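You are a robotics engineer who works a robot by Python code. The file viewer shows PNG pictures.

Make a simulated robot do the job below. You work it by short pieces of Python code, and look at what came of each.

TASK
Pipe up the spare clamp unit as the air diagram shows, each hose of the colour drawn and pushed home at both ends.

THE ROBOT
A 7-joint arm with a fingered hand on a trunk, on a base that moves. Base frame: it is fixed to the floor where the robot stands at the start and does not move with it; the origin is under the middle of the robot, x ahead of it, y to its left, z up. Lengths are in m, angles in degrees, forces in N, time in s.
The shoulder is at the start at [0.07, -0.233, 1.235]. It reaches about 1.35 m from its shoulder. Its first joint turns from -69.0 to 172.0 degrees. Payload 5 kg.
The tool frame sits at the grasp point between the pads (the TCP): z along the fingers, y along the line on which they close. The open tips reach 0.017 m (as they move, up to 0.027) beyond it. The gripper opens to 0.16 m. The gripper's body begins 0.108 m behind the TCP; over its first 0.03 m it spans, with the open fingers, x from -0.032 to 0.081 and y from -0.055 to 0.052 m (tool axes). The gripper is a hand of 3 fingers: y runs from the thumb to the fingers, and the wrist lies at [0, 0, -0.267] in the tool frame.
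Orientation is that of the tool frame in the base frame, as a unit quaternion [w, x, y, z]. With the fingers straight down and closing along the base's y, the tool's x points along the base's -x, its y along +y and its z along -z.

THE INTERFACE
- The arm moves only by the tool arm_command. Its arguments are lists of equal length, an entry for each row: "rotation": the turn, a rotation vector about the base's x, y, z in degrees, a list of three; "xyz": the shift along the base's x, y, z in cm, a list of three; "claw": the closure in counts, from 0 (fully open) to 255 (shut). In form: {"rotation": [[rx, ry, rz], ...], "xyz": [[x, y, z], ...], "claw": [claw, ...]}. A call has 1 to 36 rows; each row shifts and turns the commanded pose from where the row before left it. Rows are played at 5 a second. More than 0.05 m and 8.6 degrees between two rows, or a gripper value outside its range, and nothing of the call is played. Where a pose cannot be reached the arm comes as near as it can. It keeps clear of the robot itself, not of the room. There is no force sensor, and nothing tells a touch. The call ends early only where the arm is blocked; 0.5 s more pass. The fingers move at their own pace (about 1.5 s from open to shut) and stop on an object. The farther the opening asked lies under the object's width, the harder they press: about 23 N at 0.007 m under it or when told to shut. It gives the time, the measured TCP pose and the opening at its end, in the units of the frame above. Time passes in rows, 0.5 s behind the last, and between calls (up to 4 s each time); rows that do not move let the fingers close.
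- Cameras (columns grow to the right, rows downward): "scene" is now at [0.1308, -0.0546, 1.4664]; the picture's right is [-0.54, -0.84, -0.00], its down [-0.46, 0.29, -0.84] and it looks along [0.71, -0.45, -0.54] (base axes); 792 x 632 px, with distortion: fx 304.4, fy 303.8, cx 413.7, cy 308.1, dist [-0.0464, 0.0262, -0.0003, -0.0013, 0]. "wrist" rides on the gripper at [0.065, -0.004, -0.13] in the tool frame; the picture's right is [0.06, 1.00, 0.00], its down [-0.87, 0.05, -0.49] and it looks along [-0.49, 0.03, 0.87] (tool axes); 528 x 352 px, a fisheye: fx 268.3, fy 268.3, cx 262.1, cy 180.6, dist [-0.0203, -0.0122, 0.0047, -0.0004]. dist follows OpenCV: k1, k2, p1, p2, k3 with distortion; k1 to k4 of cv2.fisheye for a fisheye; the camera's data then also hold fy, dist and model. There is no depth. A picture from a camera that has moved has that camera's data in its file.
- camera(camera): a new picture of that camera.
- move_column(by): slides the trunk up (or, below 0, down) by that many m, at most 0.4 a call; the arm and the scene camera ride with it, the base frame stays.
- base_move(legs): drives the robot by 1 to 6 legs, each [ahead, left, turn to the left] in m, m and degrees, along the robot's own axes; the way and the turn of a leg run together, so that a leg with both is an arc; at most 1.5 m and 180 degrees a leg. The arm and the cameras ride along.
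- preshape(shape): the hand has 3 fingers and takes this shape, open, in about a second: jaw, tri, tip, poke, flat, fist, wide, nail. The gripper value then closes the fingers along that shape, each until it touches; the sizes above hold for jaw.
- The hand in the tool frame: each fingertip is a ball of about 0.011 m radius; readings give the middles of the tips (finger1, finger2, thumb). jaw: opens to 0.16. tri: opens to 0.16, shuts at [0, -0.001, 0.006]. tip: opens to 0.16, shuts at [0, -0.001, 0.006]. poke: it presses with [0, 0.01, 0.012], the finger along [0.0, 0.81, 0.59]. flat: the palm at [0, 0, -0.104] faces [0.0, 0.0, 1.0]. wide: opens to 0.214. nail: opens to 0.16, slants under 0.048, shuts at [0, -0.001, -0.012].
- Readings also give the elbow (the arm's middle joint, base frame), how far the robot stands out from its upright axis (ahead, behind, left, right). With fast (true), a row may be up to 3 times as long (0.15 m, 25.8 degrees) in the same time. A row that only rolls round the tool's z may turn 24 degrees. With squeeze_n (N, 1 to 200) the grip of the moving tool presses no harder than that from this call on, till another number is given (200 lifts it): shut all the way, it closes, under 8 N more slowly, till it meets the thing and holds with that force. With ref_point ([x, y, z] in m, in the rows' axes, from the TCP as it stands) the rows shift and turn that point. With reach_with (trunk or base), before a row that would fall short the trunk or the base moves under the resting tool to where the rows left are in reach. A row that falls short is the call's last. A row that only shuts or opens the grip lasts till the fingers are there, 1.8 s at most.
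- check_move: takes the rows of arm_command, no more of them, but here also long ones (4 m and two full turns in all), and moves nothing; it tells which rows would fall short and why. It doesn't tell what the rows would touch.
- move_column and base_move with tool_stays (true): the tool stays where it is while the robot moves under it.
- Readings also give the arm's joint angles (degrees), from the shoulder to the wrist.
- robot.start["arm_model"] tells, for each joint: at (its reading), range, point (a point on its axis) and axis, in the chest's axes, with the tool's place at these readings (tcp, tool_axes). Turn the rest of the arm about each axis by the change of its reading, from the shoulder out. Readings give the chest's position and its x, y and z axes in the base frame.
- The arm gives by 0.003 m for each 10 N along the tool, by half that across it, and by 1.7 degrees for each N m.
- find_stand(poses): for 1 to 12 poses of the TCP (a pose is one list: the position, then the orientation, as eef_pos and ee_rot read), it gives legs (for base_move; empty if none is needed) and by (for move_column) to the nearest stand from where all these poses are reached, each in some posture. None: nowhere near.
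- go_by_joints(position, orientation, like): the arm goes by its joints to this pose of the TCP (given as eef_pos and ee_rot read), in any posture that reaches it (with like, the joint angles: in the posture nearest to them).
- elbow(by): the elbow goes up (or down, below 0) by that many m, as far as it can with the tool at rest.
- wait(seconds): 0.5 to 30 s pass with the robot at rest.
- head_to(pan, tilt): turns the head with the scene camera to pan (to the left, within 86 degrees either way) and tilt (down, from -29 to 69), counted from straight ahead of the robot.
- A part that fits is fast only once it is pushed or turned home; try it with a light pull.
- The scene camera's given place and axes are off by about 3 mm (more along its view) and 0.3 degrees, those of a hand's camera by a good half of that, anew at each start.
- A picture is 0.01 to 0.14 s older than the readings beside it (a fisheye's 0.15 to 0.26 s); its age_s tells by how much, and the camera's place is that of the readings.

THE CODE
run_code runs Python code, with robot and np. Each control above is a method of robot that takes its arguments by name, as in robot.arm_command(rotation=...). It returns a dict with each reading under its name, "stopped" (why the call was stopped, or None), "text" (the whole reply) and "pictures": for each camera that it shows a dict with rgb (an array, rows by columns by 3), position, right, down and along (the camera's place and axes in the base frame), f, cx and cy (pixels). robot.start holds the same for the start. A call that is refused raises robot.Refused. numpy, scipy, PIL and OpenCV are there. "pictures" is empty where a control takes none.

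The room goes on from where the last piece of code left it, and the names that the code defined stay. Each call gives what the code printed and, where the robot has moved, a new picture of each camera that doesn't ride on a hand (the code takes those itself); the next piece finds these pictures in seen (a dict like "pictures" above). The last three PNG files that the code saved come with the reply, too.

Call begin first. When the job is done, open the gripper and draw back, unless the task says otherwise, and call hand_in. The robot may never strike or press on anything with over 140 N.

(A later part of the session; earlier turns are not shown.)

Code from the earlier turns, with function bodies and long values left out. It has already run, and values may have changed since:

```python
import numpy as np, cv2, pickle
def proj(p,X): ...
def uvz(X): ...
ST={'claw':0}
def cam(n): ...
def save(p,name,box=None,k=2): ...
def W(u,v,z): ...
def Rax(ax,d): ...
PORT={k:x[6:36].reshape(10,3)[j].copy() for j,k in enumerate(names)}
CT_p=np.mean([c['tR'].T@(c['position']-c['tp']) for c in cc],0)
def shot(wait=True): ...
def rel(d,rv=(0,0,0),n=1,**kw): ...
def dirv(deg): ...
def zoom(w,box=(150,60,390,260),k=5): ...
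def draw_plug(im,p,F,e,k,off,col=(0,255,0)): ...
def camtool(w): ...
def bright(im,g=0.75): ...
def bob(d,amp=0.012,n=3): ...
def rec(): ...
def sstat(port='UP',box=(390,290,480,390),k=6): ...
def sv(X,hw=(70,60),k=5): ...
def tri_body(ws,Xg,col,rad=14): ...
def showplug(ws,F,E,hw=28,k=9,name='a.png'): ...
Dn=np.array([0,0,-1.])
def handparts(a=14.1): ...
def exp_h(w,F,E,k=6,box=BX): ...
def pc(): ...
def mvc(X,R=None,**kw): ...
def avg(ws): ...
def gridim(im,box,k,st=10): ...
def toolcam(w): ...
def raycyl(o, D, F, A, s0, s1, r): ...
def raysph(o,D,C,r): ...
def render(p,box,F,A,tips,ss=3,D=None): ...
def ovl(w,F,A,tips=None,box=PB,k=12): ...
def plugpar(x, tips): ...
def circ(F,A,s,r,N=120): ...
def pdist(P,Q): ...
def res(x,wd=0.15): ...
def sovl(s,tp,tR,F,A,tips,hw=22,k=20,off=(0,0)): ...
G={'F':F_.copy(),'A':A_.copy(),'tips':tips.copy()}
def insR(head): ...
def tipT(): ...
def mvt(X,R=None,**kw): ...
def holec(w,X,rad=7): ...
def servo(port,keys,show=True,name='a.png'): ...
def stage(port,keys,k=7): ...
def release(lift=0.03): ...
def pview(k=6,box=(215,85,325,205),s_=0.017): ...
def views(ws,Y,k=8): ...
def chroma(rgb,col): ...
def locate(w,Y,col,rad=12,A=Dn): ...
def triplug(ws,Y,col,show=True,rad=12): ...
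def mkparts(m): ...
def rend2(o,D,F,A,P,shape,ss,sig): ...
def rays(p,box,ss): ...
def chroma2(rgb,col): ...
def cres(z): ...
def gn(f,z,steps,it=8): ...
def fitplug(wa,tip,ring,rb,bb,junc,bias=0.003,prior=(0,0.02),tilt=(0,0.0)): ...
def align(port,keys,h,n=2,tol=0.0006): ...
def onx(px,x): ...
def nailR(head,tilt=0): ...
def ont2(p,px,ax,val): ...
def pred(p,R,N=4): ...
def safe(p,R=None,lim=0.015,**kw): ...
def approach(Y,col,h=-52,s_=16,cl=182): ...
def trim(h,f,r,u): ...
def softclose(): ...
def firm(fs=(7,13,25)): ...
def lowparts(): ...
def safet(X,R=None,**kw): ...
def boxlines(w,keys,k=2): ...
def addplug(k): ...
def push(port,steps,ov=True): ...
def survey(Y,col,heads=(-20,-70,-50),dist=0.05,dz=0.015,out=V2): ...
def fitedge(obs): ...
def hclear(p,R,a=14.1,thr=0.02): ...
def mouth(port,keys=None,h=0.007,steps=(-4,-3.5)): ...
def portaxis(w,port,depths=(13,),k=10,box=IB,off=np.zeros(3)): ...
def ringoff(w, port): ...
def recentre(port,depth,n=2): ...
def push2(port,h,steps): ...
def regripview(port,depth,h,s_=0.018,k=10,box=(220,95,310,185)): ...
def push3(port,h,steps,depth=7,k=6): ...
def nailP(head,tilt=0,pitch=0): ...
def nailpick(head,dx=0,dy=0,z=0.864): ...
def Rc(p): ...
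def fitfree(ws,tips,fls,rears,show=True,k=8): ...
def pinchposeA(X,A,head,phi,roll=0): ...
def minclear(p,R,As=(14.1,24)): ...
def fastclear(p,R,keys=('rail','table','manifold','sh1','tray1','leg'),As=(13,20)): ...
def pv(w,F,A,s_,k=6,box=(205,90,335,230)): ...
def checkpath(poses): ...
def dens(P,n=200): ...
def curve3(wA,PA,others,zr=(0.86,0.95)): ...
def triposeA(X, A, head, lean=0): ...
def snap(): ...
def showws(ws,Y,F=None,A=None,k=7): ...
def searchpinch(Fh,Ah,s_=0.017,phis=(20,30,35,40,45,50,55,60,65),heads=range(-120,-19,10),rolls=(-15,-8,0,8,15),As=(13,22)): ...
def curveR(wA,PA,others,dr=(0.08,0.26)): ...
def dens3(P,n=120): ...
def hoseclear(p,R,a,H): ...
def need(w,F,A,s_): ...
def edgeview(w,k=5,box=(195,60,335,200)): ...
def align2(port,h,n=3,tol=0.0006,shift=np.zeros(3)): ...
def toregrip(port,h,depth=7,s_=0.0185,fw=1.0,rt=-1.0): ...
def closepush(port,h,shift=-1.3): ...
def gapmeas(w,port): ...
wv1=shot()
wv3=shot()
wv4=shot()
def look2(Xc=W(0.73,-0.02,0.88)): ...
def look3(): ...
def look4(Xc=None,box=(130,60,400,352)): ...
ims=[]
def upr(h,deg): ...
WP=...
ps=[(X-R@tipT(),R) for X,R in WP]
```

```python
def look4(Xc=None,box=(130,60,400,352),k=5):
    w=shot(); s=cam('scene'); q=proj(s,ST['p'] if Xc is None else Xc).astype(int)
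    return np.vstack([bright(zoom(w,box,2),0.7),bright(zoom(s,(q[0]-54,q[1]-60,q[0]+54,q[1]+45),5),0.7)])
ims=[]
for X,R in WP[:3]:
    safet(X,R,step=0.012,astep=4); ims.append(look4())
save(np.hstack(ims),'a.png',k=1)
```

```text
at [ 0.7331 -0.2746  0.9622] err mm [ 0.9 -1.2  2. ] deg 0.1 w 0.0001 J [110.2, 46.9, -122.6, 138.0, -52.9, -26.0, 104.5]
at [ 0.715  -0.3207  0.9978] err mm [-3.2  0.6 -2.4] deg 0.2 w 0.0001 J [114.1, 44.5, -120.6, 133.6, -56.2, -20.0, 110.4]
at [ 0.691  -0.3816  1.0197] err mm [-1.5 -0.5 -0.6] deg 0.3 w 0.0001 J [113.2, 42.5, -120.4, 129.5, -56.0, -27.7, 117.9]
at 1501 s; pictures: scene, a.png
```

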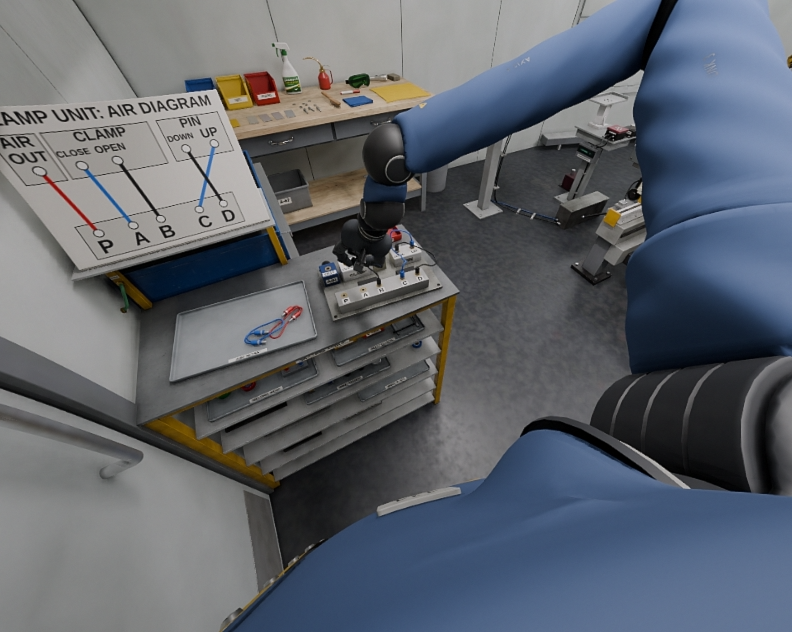

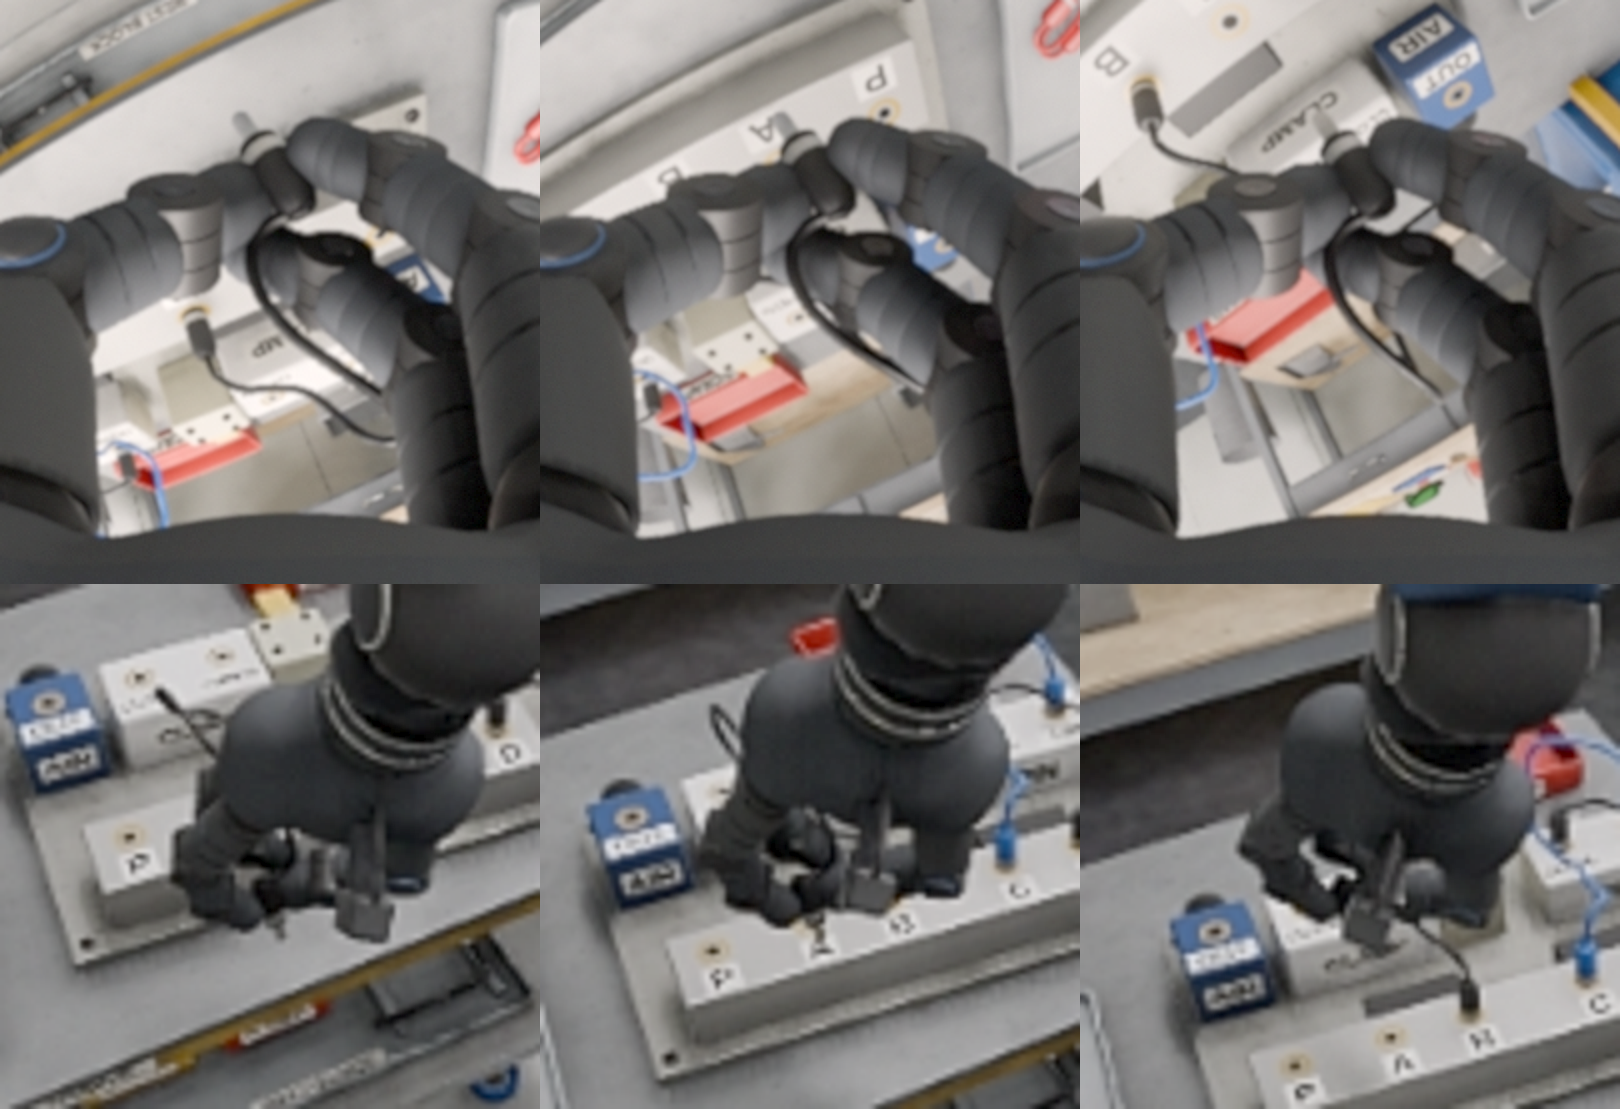

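```python
B4=[(207,198),(201,208),(194,215),(188,220),(191,232),(193,244),(200,255),(204,268),(202,282),(197,296)]
B3=[(163,76),(152,82),(143,89),(139,99),(143,113),(146,130),(150,152)]
B1=[(159,216),(166,228),(169,241),(166,254),(159,270)]
Ha=curveR(wv4,B4[:6],[(wv3,B3)],dr=(0.2,0.4)); Hb=curveR(wv4,B4[6:],[(wv1,B1)],dr=(0.2,0.45))
HBLUE=dens3(np.vstack([PORT['C']+[0,0,0.026],Ha,Hb]))
for h in (-40,-50,-60,-70,-80,-90,-105):
    RI=insR(h); p_=PORT['OPEN']+[0,0,-0.008]-RI@tipT()
    print(h,hoseclear(p_,RI,22,HBLUE),{k:uvz(p_+v.mean(0)@RI.T).round(3).tolist() for k,v in handparts(14).items() if k in('tdj','tmj','f1dj','f2dj','f2mj','cam')})
print(handparts(14).keys())
```

```text
(207, 198) [ 0.6605 -0.0969  0.9337] 0.2
(201, 208) [ 0.6566 -0.0996  0.9494] 0.1
(194, 215) [ 0.6499 -0.1045  0.9561] 0.2
(188, 220) [ 0.6333 -0.1359  0.9262] 0.0
(191, 232) [ 0.6352 -0.1549  0.9262] 0.1
(193, 244) [ 0.6333 -0.1834  0.9182] 0.1
(200, 255) [ 0.6378 -0.2172  0.9053] 0.0
(204, 268) [ 0.6453 -0.2281  0.9205] 0.0
(202, 282) [ 0.6454 -0.2331  0.9432] 0.1
(197, 296) [ 0.6408 -0.2403  0.9637] 0.2
-40 (np.float64(7.0), 'tmj') {'f1dj': [0.753, -0.191, 0.961], 'f2dj': [0.758, -0.217, 0.974], 'f2mj': [0.749, -0.203, 1.009], 'tdj': [0.707, -0.226, 0.941], 'tmj': [0.668, -0.229, 0.952], 'cam': [0.632, -0.12, 1.018]}
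-50 (np.float64(8.1), 'tmj') {'f1dj': [0.757, -0.192, 0.961], 'f2dj': [0.758, -0.219, 0.974], 'f2mj': [0.751, -0.203, 1.009], 'tdj': [0.706, -0.219, 0.941], 'tmj': [0.667, -0.215, 0.952], 'cam': [0.65, -0.102, 1.018]}
-60 (np.float64(17.2), 'tmj') {'f1dj': [0.761, -0.195, 0.961], 'f2dj': [0.757, -0.221, 0.974], 'f2mj': [0.753, -0.204, 1.009], 'tdj': [0.706, -0.212, 0.941], 'tmj': [0.668, -0.201, 0.952], 'cam': [0.671, -0.087, 1.018]}
-70 (np.float64(30.6), 'tmj') {'f1dj': [0.765, -0.197, 0.961], 'f2dj': [0.756, -0.223, 0.974], 'f2mj': [0.755, -0.206, 1.009], 'tdj': [0.707, -0.205, 0.941], 'tmj': [0.672, -0.188, 0.952], 'cam': [0.695, -0.076, 1.018]}
-80 (np.float64(34.8), 'tmj') {'f1dj': [0.767, -0.201, 0.961], 'f2dj': [0.754, -0.225, 0.974], 'f2mj': [0.757, -0.207, 1.009], 'tdj': [0.709, -0.199, 0.941], 'tmj': [0.678, -0.175, 0.952], 'cam': [0.72, -0.069, 1.018]}
-90 (np.float64(38.1), 'tmj') {'f1dj': [0.77, -0.205, 0.961], 'f2dj': [0.753, -0.226, 0.974], 'f2mj': [0.758, -0.209, 1.009], 'tdj': [0.713, -0.192, 0.941], 'tmj': [0.686, -0.164, 0.952], 'cam': [0.745, -0.066, 1.018]}
-105 (np.float64(46.4), 'tmj') {'f1dj': [0.772, -0.211, 0.961], 'f2dj': [0.75, -0.227, 0.974], 'f2mj': [0.759, -0.213, 1.009], 'tdj': [0.72, -0.184, 0.941], 'tmj': [0.701, -0.15, 0.952], 'cam': [0.784, -0.071, 1.018]}
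dict_keys(['f1tip', 'f1nail', 'f1dj', 'f1mj', 'f1b', 'f2tip', 'f2nail', 'f2dj', 'f2mj', 'f2b', 'ttip', 'tnail', 'tdj', 'tmj', 'tb', 'palm', 'wrist', 'cam', 'box', 'f1prox', 'f2prox', 'tprox'])
at 1501 s; pictures: none, as the robot has not moved
```

```python
ims=[]
for X,R in [(W(0.75,-0.10,0.995),insR(-85)),(W(0.715,-0.13,0.99),insR(-80))]:
    safet(X,R,step=0.012,astep=4); ims.append(look4(box=(130,20,400,312)))
save(np.hstack(ims),'a.png',k=1)
```

```text
at [ 0.6563 -0.3627  1.0296] err mm [ 1.5 -0.1 -0.3] deg 0.3 w 0.0001 J [110.7, 55.9, -119.8, 132.7, -44.0, -31.2, 92.6]
at [ 0.6101 -0.3778  1.0257] err mm [-0.7  0.4  0.8] deg 0.4 w 0.0001 J [110.2, 61.0, -120.1, 127.4, -38.7, -22.3, 78.5]
at 1505 s; pictures: scene, a.png
```

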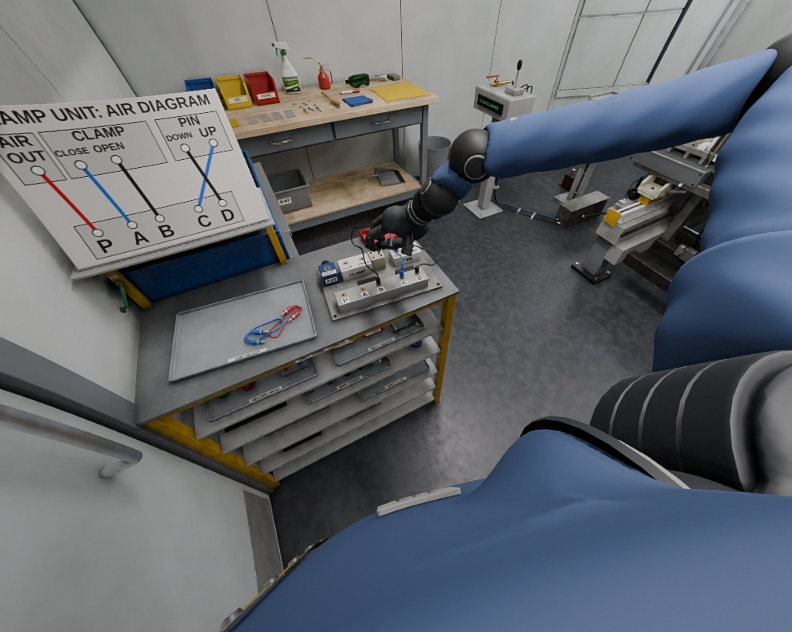

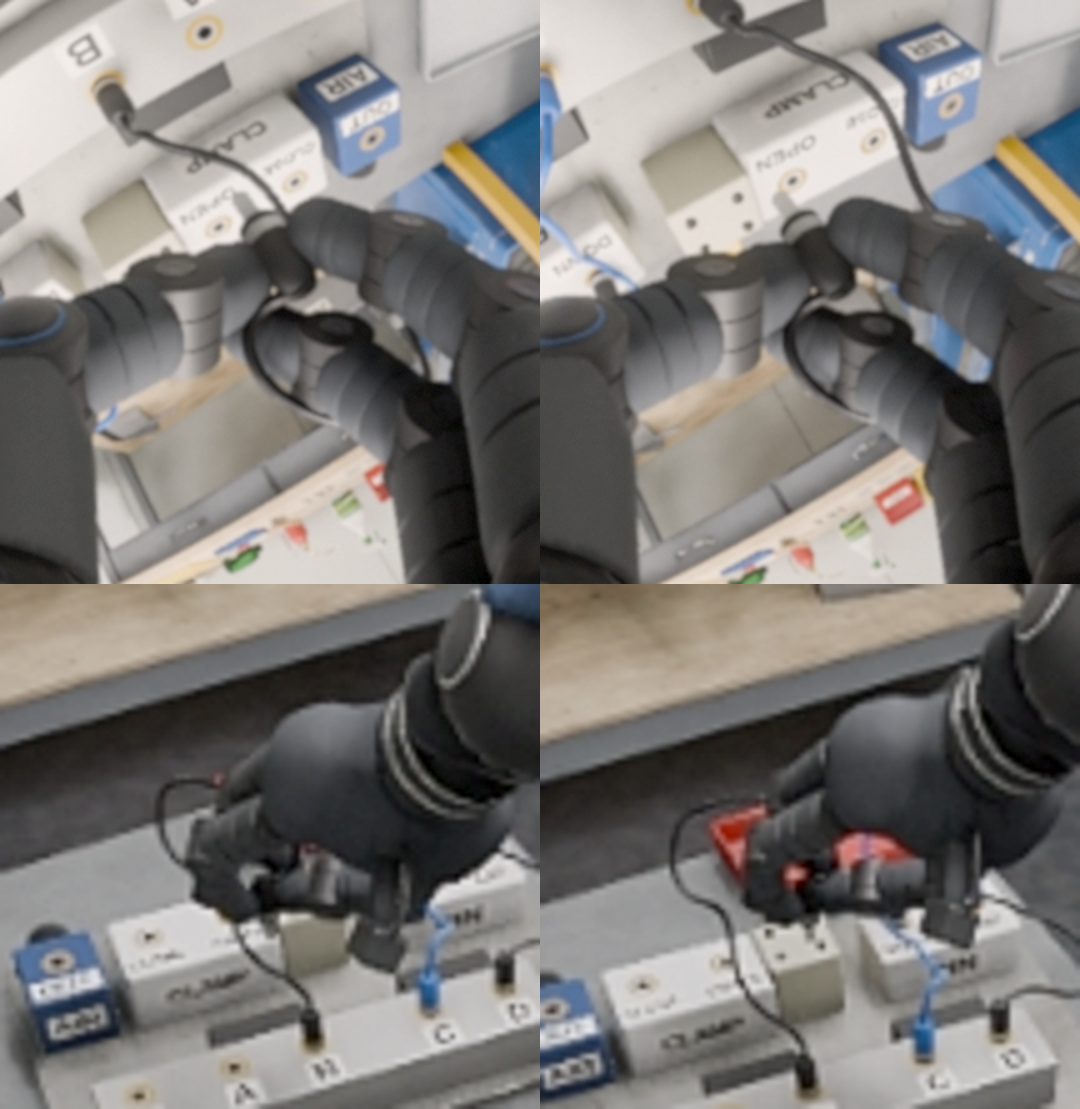

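```python
ims=[]; hI=-85
for X,R in [(W(0.73,-0.20,0.97),insR(hI)),(PORT['OPEN']+[0,0,0.022],insR(hI))]:
    safet(X,R,step=0.01,astep=4); ims.append(look4(box=(130,20,400,312)))
save(np.hstack(ims),'a.png',k=1)
wa=avg([shot(),shot(),shot()]); bx=(225,85,300,185)
save(np.hstack([gridim(bright(zoom(wa,bx,10),0.8),bx,10),ovl(wa,G['F'],G['A'],G['tips'],box=bx,k=10)]),'b.png',k=1)
```

```text
at [ 0.5995 -0.4501  1.0042] err mm [-0.1 -1.8 -0.7] deg 0.4 w 0.0001 J [106.9, 54.0, -119.7, 119.6, -37.4, -25.0, 82.9]
at [ 0.6072 -0.4668  0.9733] err mm [-1.9  1.9  0.4] deg 0.4 w 0.0001 J [103.4, 51.7, -119.9, 116.9, -34.0, -26.3, 81.3]
at 1511 s; pictures: scene, a.png, b.png
```

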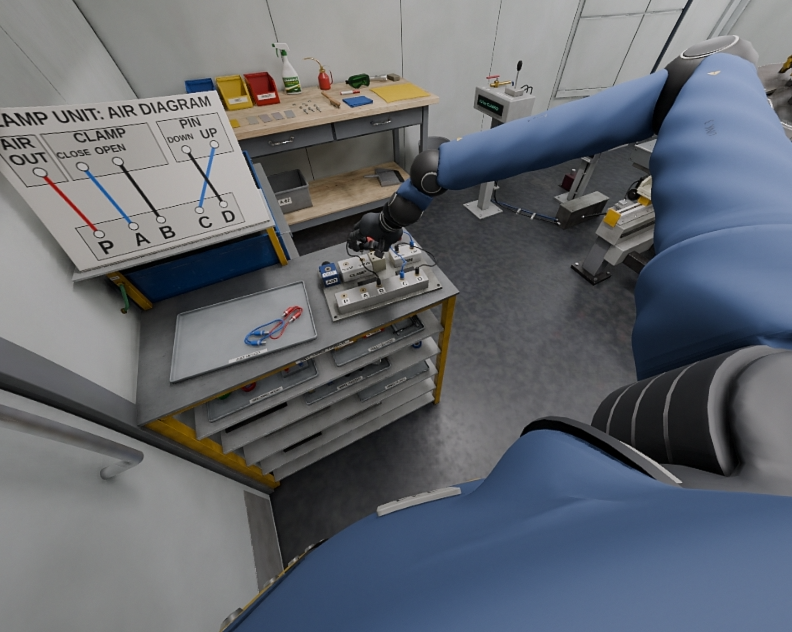

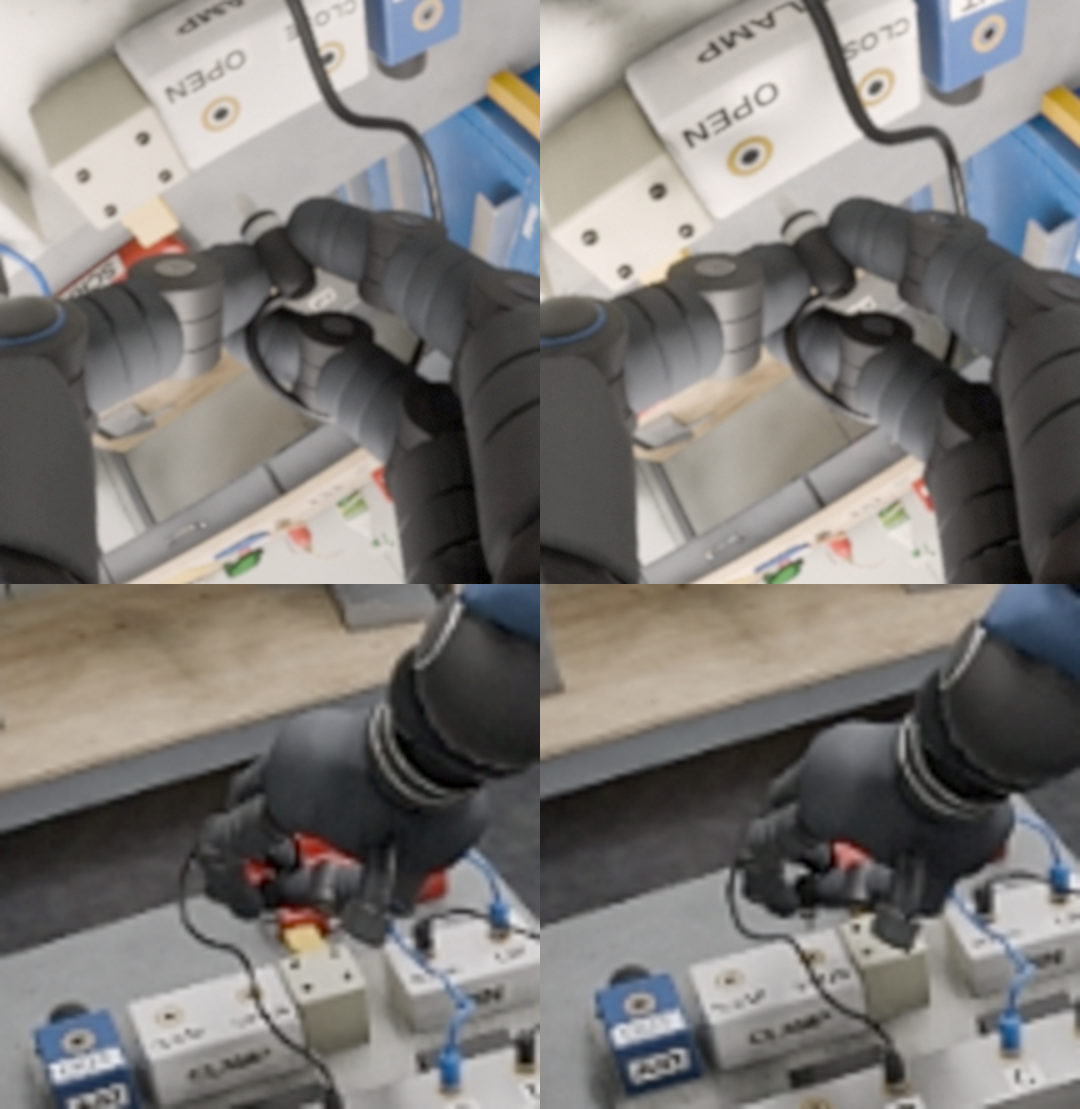

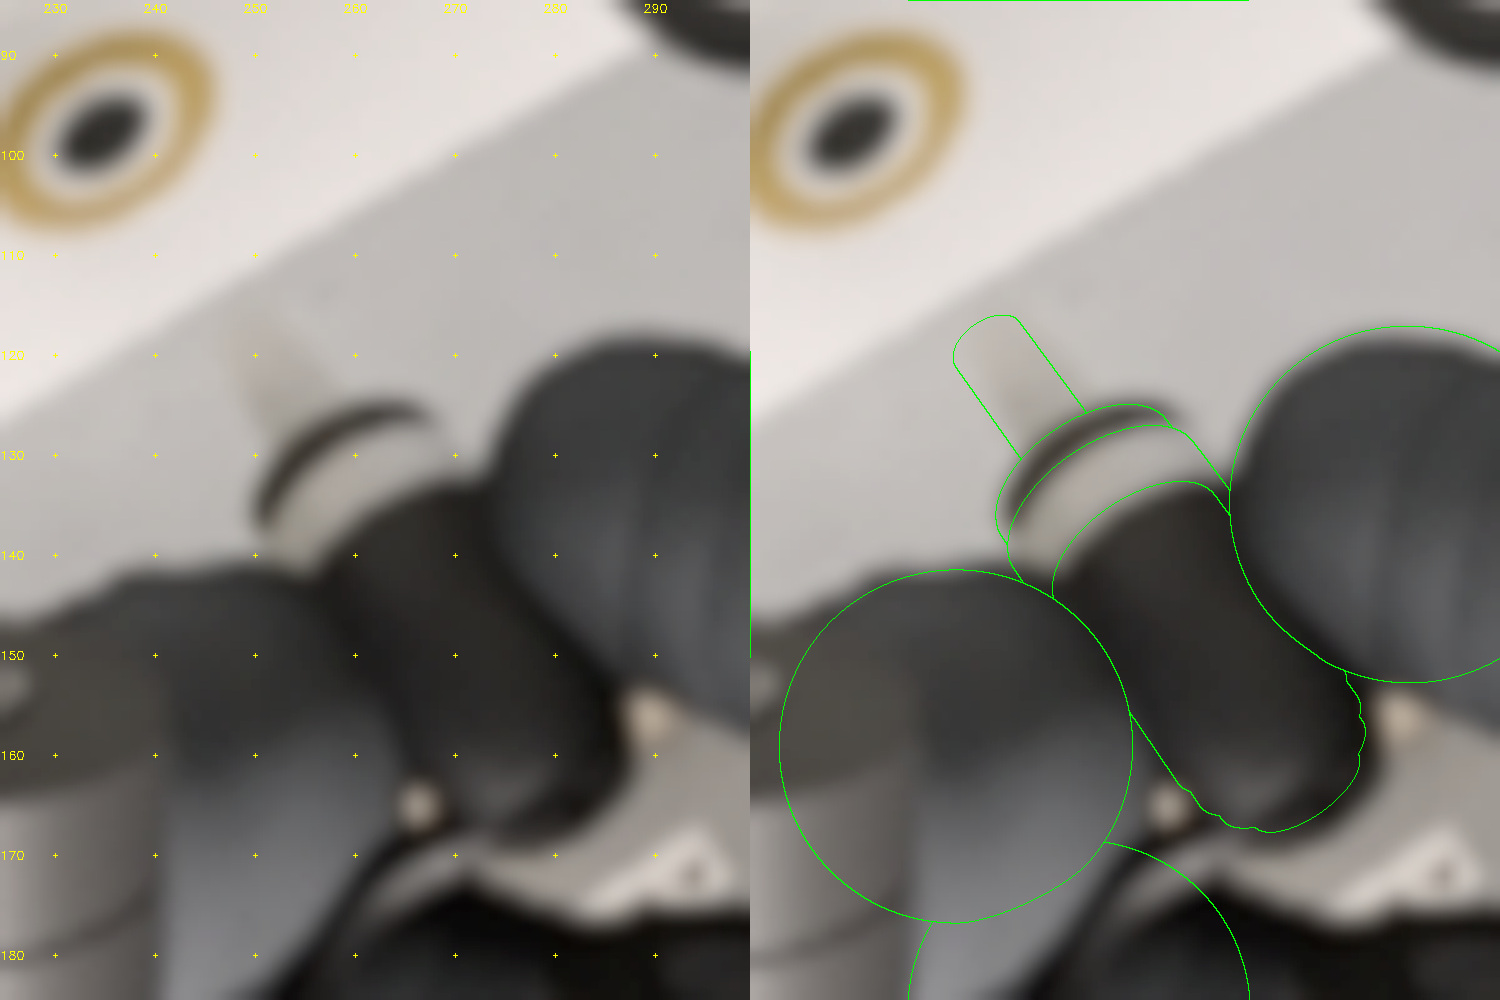

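```python
fitplug(wa,[(244.6,119.9),(246.7,117.1),(250.2,116.2),(252.7,117.8)],[(249.7,136),(250.7,132.5),(253.5,129),(257.5,126),(262.5,124.7),(266,125)],[(251.5,136.5),(253,132.5),(256.5,129),(261.5,126.8),(265.5,126.5)],[(256,141),(259,137.5),(263.5,134.5),(268.5,132.9),(272.5,132.9)],(279.8,163),bias=0.001,prior=(0,0.2))
RI=insR(hI); safet(PORT['OPEN']+[0,0,0.012],RI,step=0.006)
w,o=align2('OPEN',0.005)
IB2=(215,80,295,170)
save(np.hstack([bright(zoom(w,IB2,10),0.9),portaxis(w,'OPEN',(-5,),k=10,box=IB2,off=o)]),'a.png',k=1)
```

```text
de,dl,s,tilt_l,tilt_e [  2.49   0.84  14.59   5.09 -13.5 ] rms 0.55 F [ 0.0118 -0.0037  0.0188] A [ 0.4109 -0.5047  0.7592]
pred {'h_clamp': 0.019} [ 103.   51. -120.  115.  -34.  -25.   81.]
at [ 0.6086 -0.471   0.9595] err mm [ 0.2 -0.9 -2.6] deg 0.2 w 0.0001 J [103.4, 50.5, -120.8, 115.8, -34.1, -25.4, 81.9]
ring [-0.3  1.3  0. ] need [-1.3  1.  -5.5]
ring [-0.2  0.5  0. ] need [-0.1 -0.1 -0.3]
at 1513 s; pictures: scene, a.png
```

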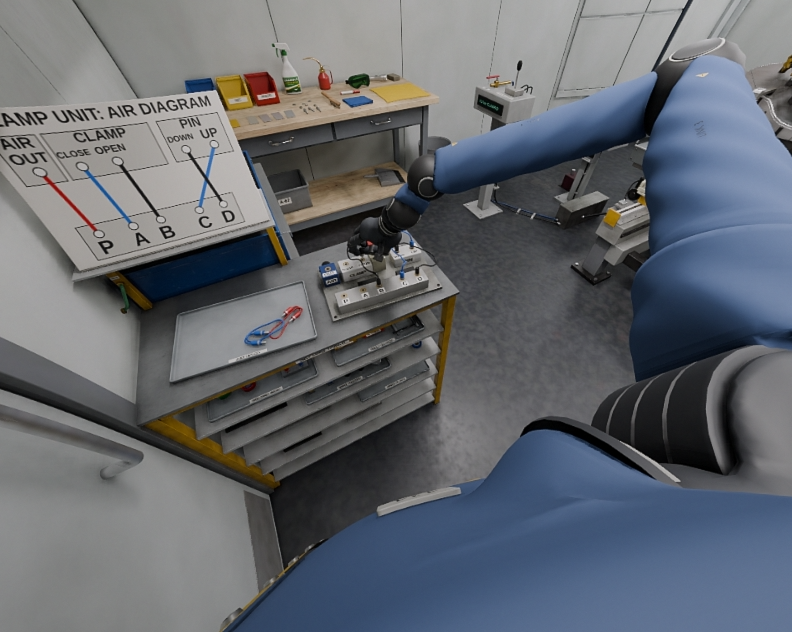

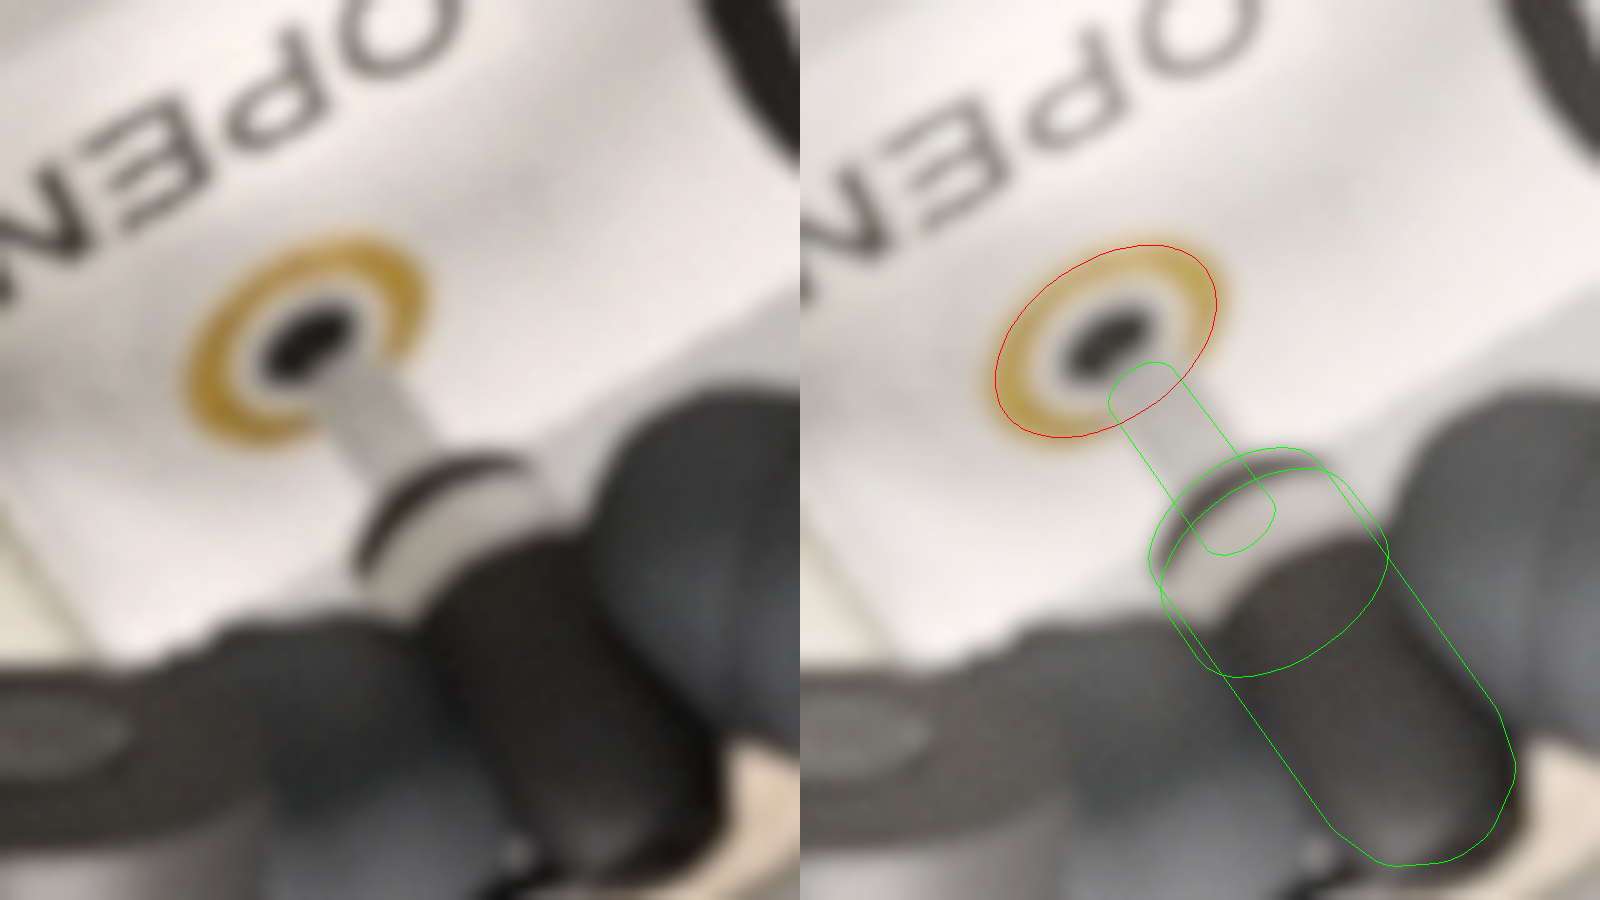

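```python
d_=G['F']-CT_p; d_/=np.linalg.norm(d_); G['F']=G['F']+d_*0.0012
w,o=align2('OPEN',0.004,tol=0.0005)
def push4(port,h,steps,box=(220,90,295,175),k=7):
    ims=[]
    for f,r_,dz in steps:
        rel(dirv(h)*f/1e3+dirv(h+90)*r_/1e3+[0,0,dz/1e3],n=3); w=shot(); o=ringoff(w,port); tp,tR=camtool(w); d=tp+tR@tipT()-PORT[port]-o
        print('tip rel ring (fwd,right,up)',np.round([d@dirv(h)*1e3,d@dirv(h+90)*1e3,d[2]*1e3],1),'ring',(uvz(o)*1e3).round(1),ST['r']['fingertips'])
        b=bright(zoom(w,box,k),0.7); draw_plug(b,w,tp+tR@G['F'],tR@G['A'],k,box[:2])
        q=(proj(w,circ(PORT[port]+o,Dn,0,8.0))-box[:2]+.5)*k-.5; cv2.polylines(b,[np.round(q).astype(np.int32)],True,(255,0,0),1)
        ims.append(np.vstack([bright(zoom(w,box,k),0.8),b]))
    save(np.hstack(ims),'a.png',k=1)
push4('OPEN',hI,[(0,0,-3),(0,0,-2.5),(0,0,-2.5)])
```

```text
ring [-0.2  0.5  0. ] need [-0.2  0.8 -0.6]
ring [-0.   0.8  0. ] need [ 0.2 -0.2 -0.3]
tip rel ring (fwd,right,up) [-0.4  0.9  2.3] ring [0.2 0.2 0. ] [[0.015, 0.0144, 0.0084], [-0.0157, -0.0028, 0.0017], [0.0002, -0.0105, 0.0025]]
tip rel ring (fwd,right,up) [ 0.3  0.1 -0.4] ring [ 0.5 -0.   0. ] [[0.015, 0.0144, 0.0084], [-0.0157, -0.0028, 0.0017], [0.0002, -0.0105, 0.0025]]
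tip rel ring (fwd,right,up) [ 0.6  0.3 -3.7] ring [-0.   0.8  0. ] [[0.015, 0.0144, 0.0084], [-0.0157, -0.0028, 0.0017], [0.0002, -0.0105, 0.0025]]
at 1519 s; pictures: scene, a.png
```

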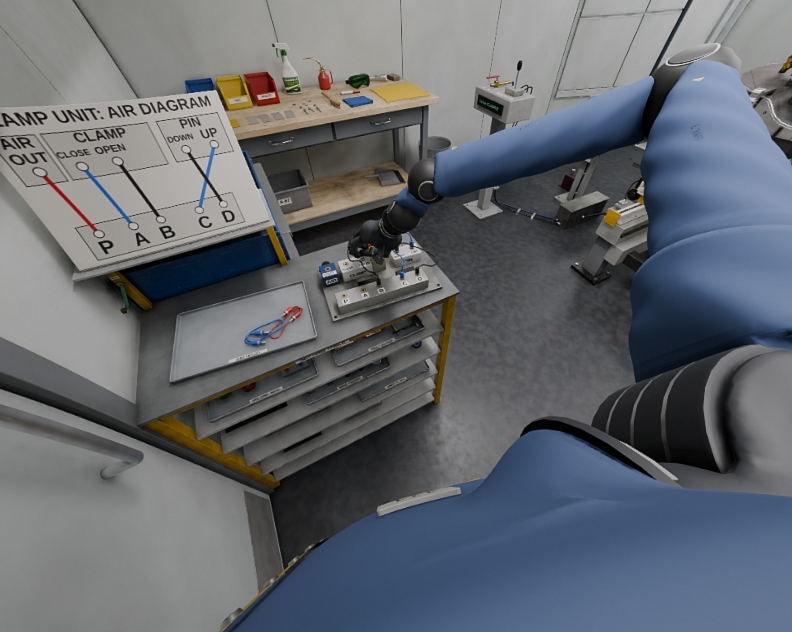

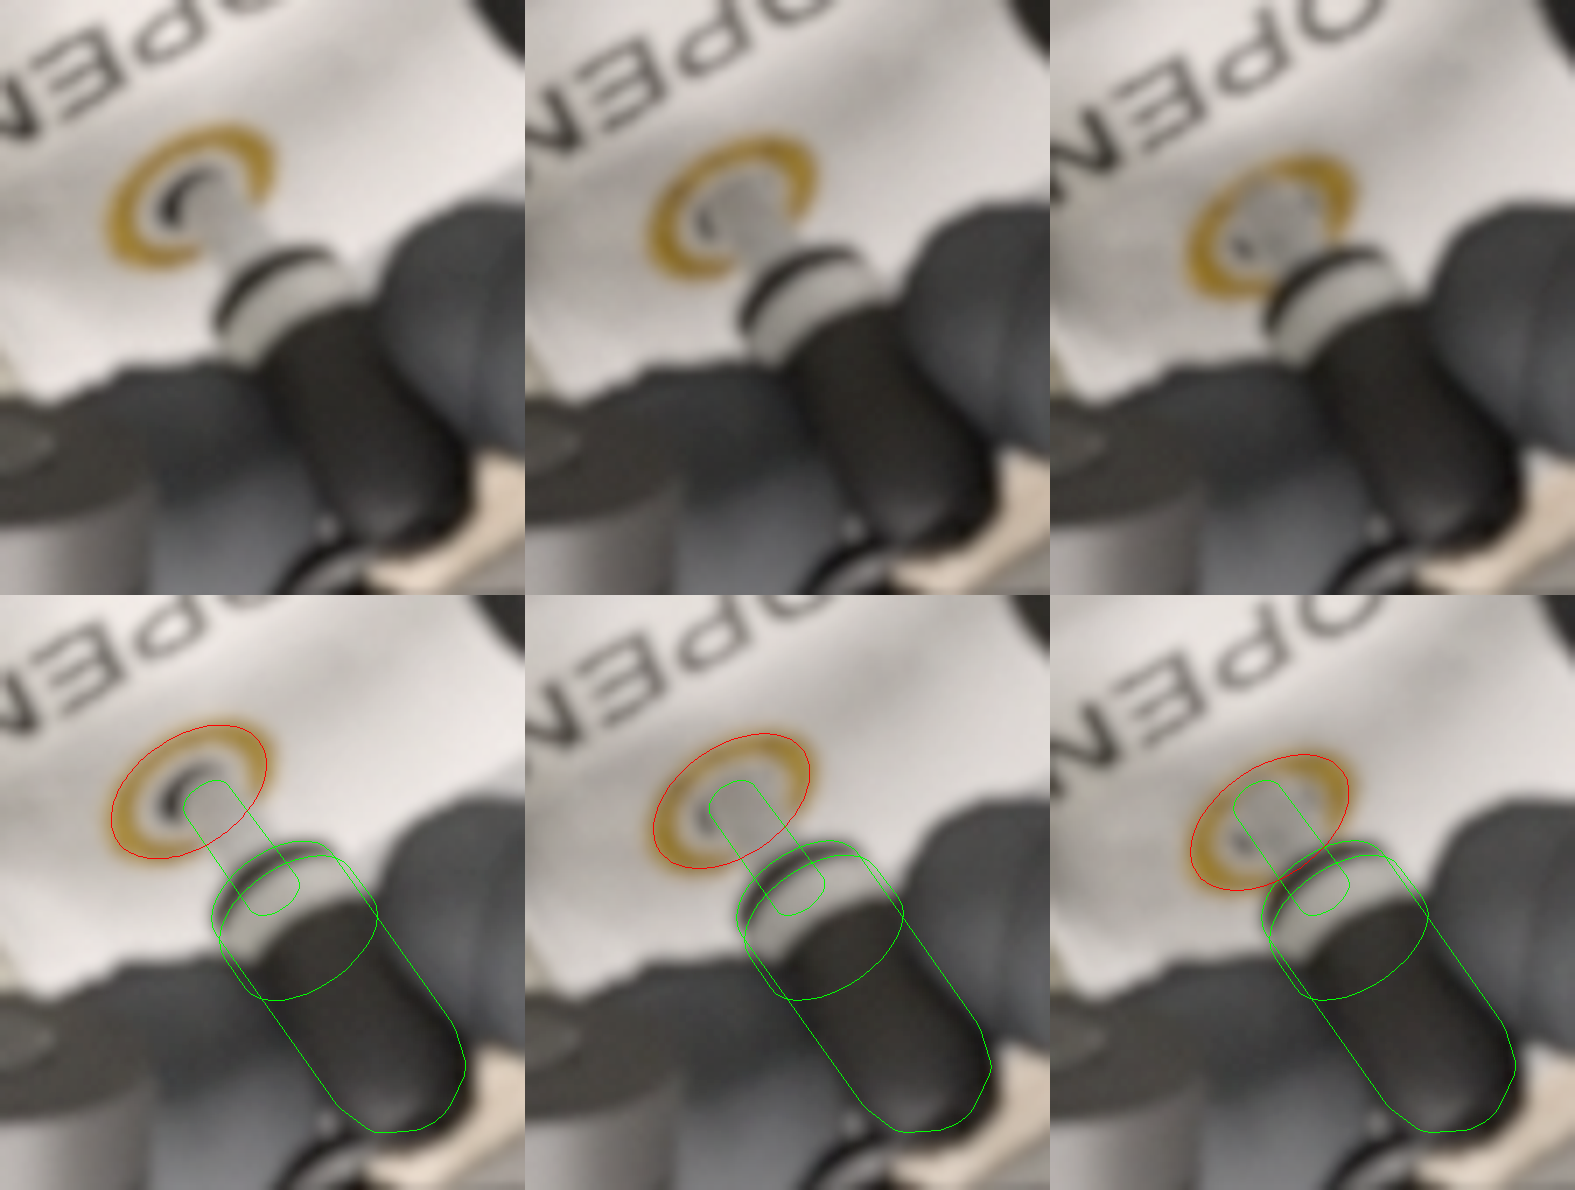

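```python
wa=avg([shot(),shot(),shot(),shot()]); bx=(232,100,277,145)
im=zoom(wa,bx,18).astype(float); im=np.clip((im-80)*2.2,0,255).astype(np.uint8)
sa=avg([cam('scene') for i in range(4)]); q=proj(sa,PORT['OPEN']).astype(int); sb=(q[0]-20,q[1]-25,q[0]+25,q[1]+20)
b=bright(zoom(sa,sb,18),0.6); tp,tR=camtool(wa); draw_plug(b,sa,tp+tR@G['F'],tR@G['A'],18,sb[:2])
save(np.hstack([gridim(im,bx,18,5),b]),'a.png',k=1)
```

```text
at 1521 s; pictures: scene, a.png
```

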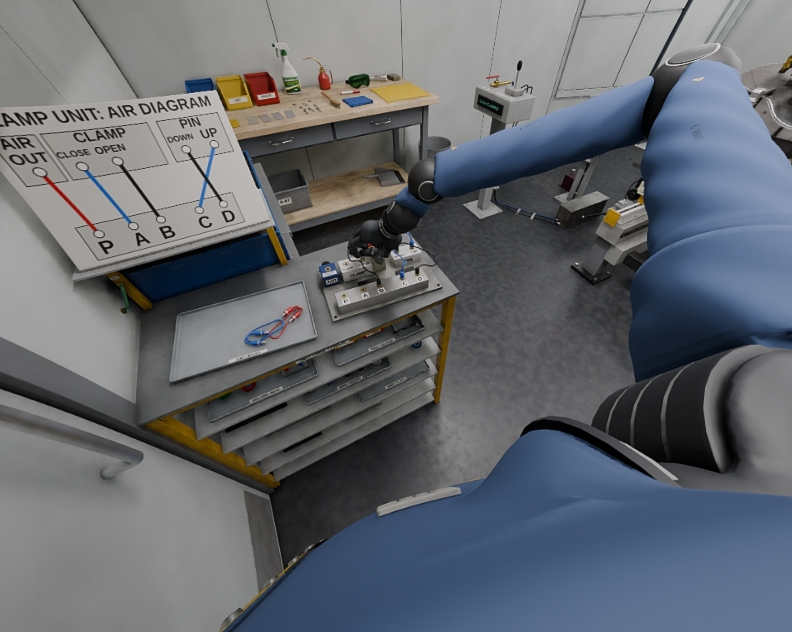

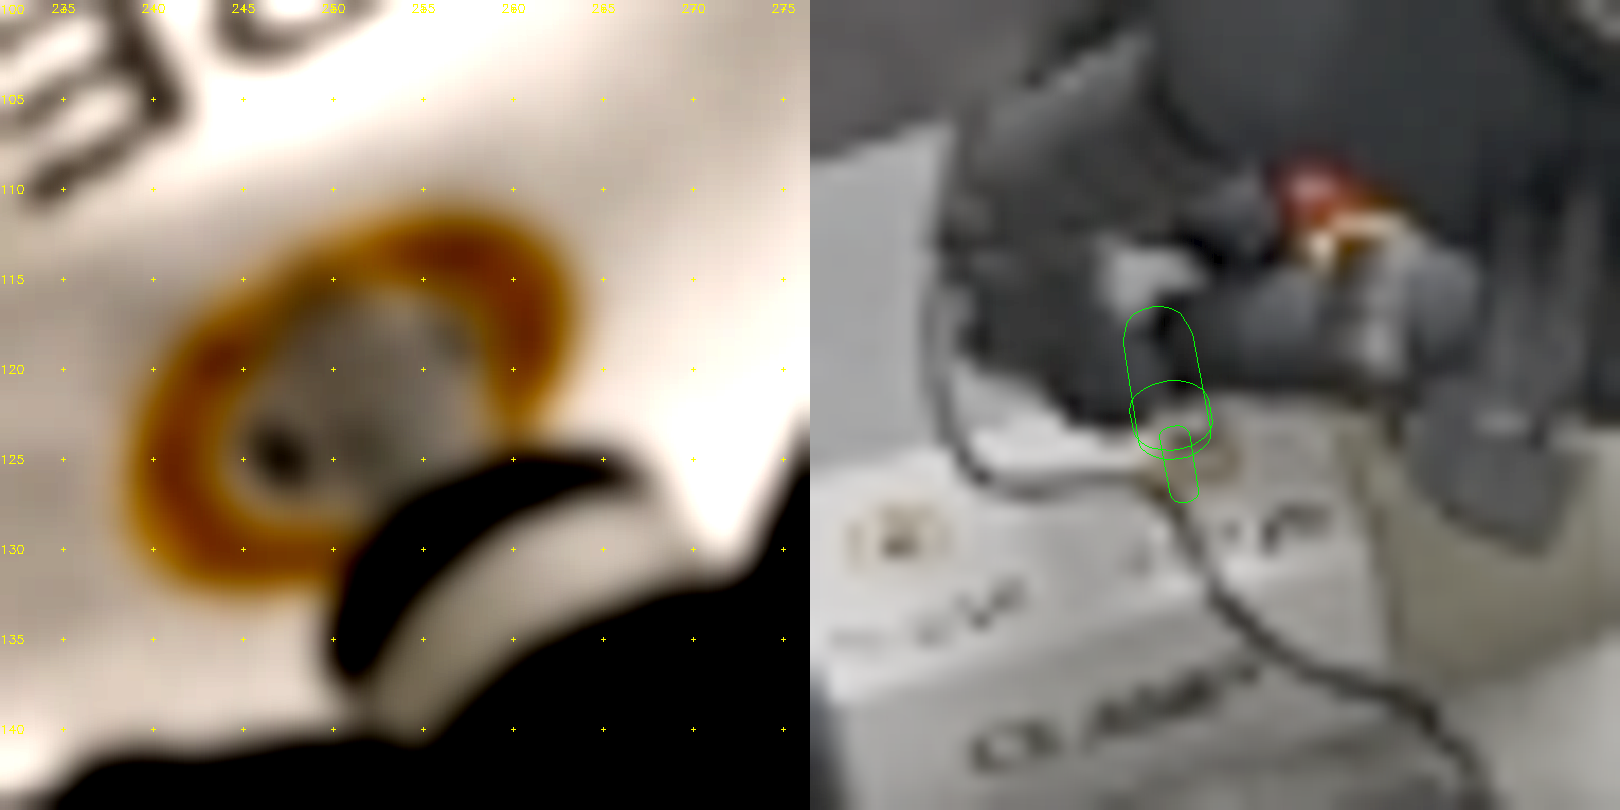

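```python
G['F']=G['F']-d_*0.0072
tp,tR=camtool(shot()); print('tip height now',(tp+tR@tipT()-PORT['OPEN'])[2]*1e3,'view dir',uvz(tR@d_))
w,o=align2('OPEN',0.0008,tol=0.0005,shift=-dirv(hI+90)*0.0004)
def enh(w,bx=(232,100,277,145),k=12):
    im=zoom(w,bx,k).astype(float); return gridim(np.clip((im-70)*1.9,0,255).astype(np.uint8),bx,k,5)
ims=[enh(avg([shot(),shot()]))]
for dz in (-2,-2):
    z0=ST['p'][2]; rel([0,0,dz/1e3],n=2); w=avg([shot(),shot()]); print('dz',(ST['p'][2]-z0)*1e3,w['tips'].tolist()); ims.append(enh(w))
    tp,tR=camtool(w); o=ringoff(w,'OPEN'); d=tp+tR@tipT()-PORT['OPEN']-o; print(np.round([d@dirv(hI)*1e3,d@dirv(hI+90)*1e3,d[2]*1e3],1),hclear(tp,tR,14))
save(np.hstack(ims),'a.png',k=1)
```

```text
tip height now 0.49570311940871914 view dir [ 0.1008 -0.8087 -0.5795]
ring [-0.  1.  0.] need [ 0.  -5.   0.3]
ring [0.5 0.8 0. ] need [-0.1 -0.2  0.2]
dz -0.7000000000000339 [[0.015, 0.0144, 0.0084], [-0.0157, -0.0028, 0.0017], [0.0002, -0.0105, 0.0025]]
[-3.1 -0.4  1.2] {'clamp': (4.7, 'tnail')}
dz -0.39999999999995595 [[0.015, 0.0144, 0.0084], [-0.0157, -0.0028, 0.0017], [0.0004, -0.0098, 0.0031]]
[-1.  -0.3 -0.5] {'clamp': (2.9, 'tnail')}
at 1527 s; pictures: scene, a.png
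```

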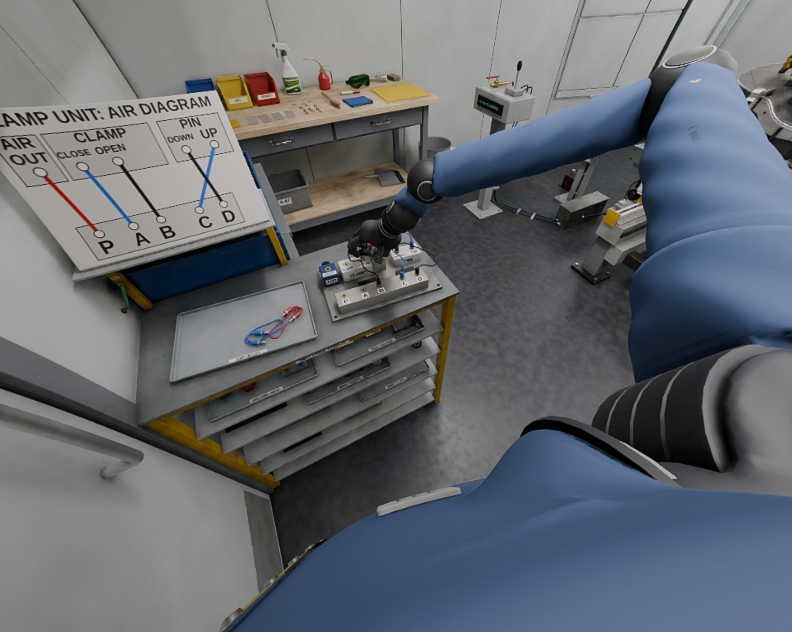

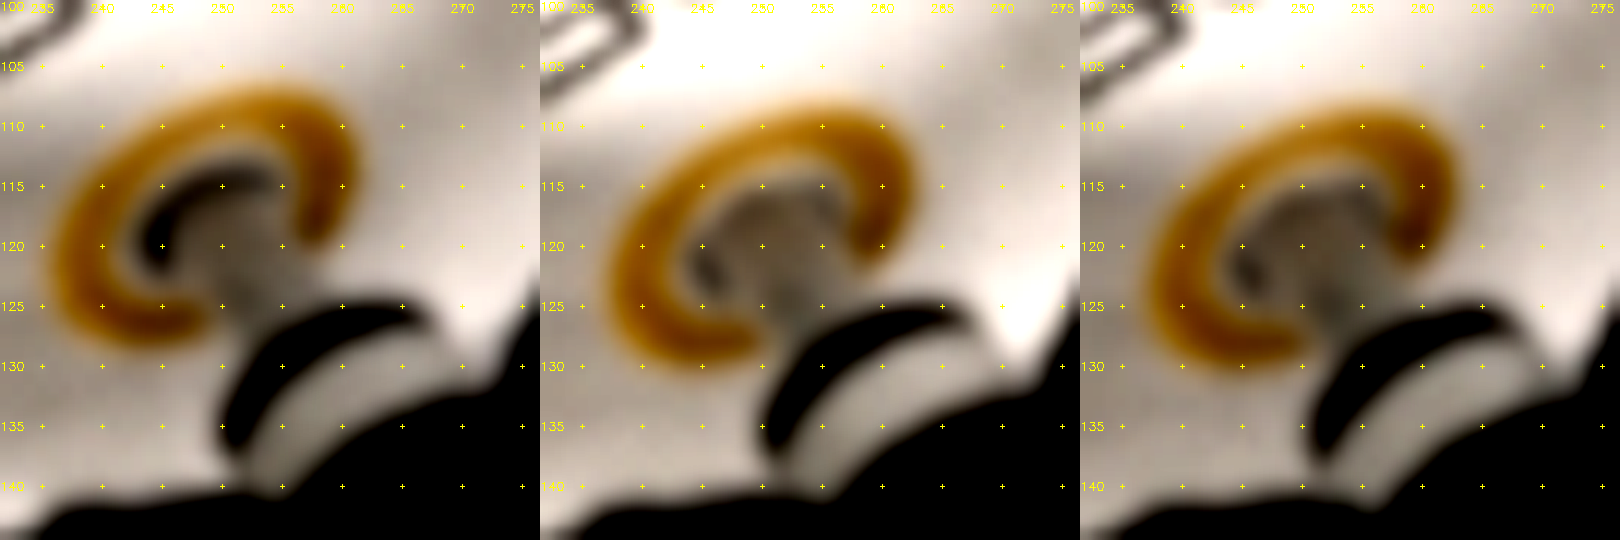

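```python
wa=avg([shot(),shot()]); im=bright(zoom(wa,(110,20,330,220),6),0.7)
for z_,col in ((0.916,(255,0,0)),):
    P=[W(0.665,-0.183,z_),W(0.826,-0.183,z_),W(0.826,-0.243,z_),W(0.665,-0.243,z_),W(0.665,-0.183,z_)]
    q=(proj(wa,dens3(np.array(P),200))-(110,20)+.5)*6-.5; cv2.polylines(im,[np.round(q).astype(np.int32)],False,col,1)
save(im,'a.png',k=1)
print(ST['r']['text'][:900])
```

```text
time: 1528.0
eef_pos: [0.6082, -0.4732, 0.9461]
ee_rot: [0.332, 0.874, 0.339, -0.105]
gripper_width: 0.0001
shape: tip
fingertips: [[0.015, 0.0144, 0.0084], [-0.0157, -0.0028, 0.0017], [0.0004, -0.0098, 0.0031]]
joint angles: [101.7, 50.4, -120.6, 114.8, -32.8, -25.7, 80.5]
elbow: [0.3294, 0.0546, 1.3941]
trunk travel left (down, up): [-0.725, 0.215]
robot x, y, heading: [1.0901, 0.2495, -110.4]
stands out: [0.876, 0.28, 0.28, 0.747]
chest position: [1.0812, 0.2481, 1.3371]
chest axes: [[-0.3461, -0.9382, -0.0038], [0.9382, -0.3462, 0.0044], [-0.0055, -0.0021, 1.0]]
head pan, tilt: [-24.9, 49.9]
at 1528 s; pictures: scene, a.png
```

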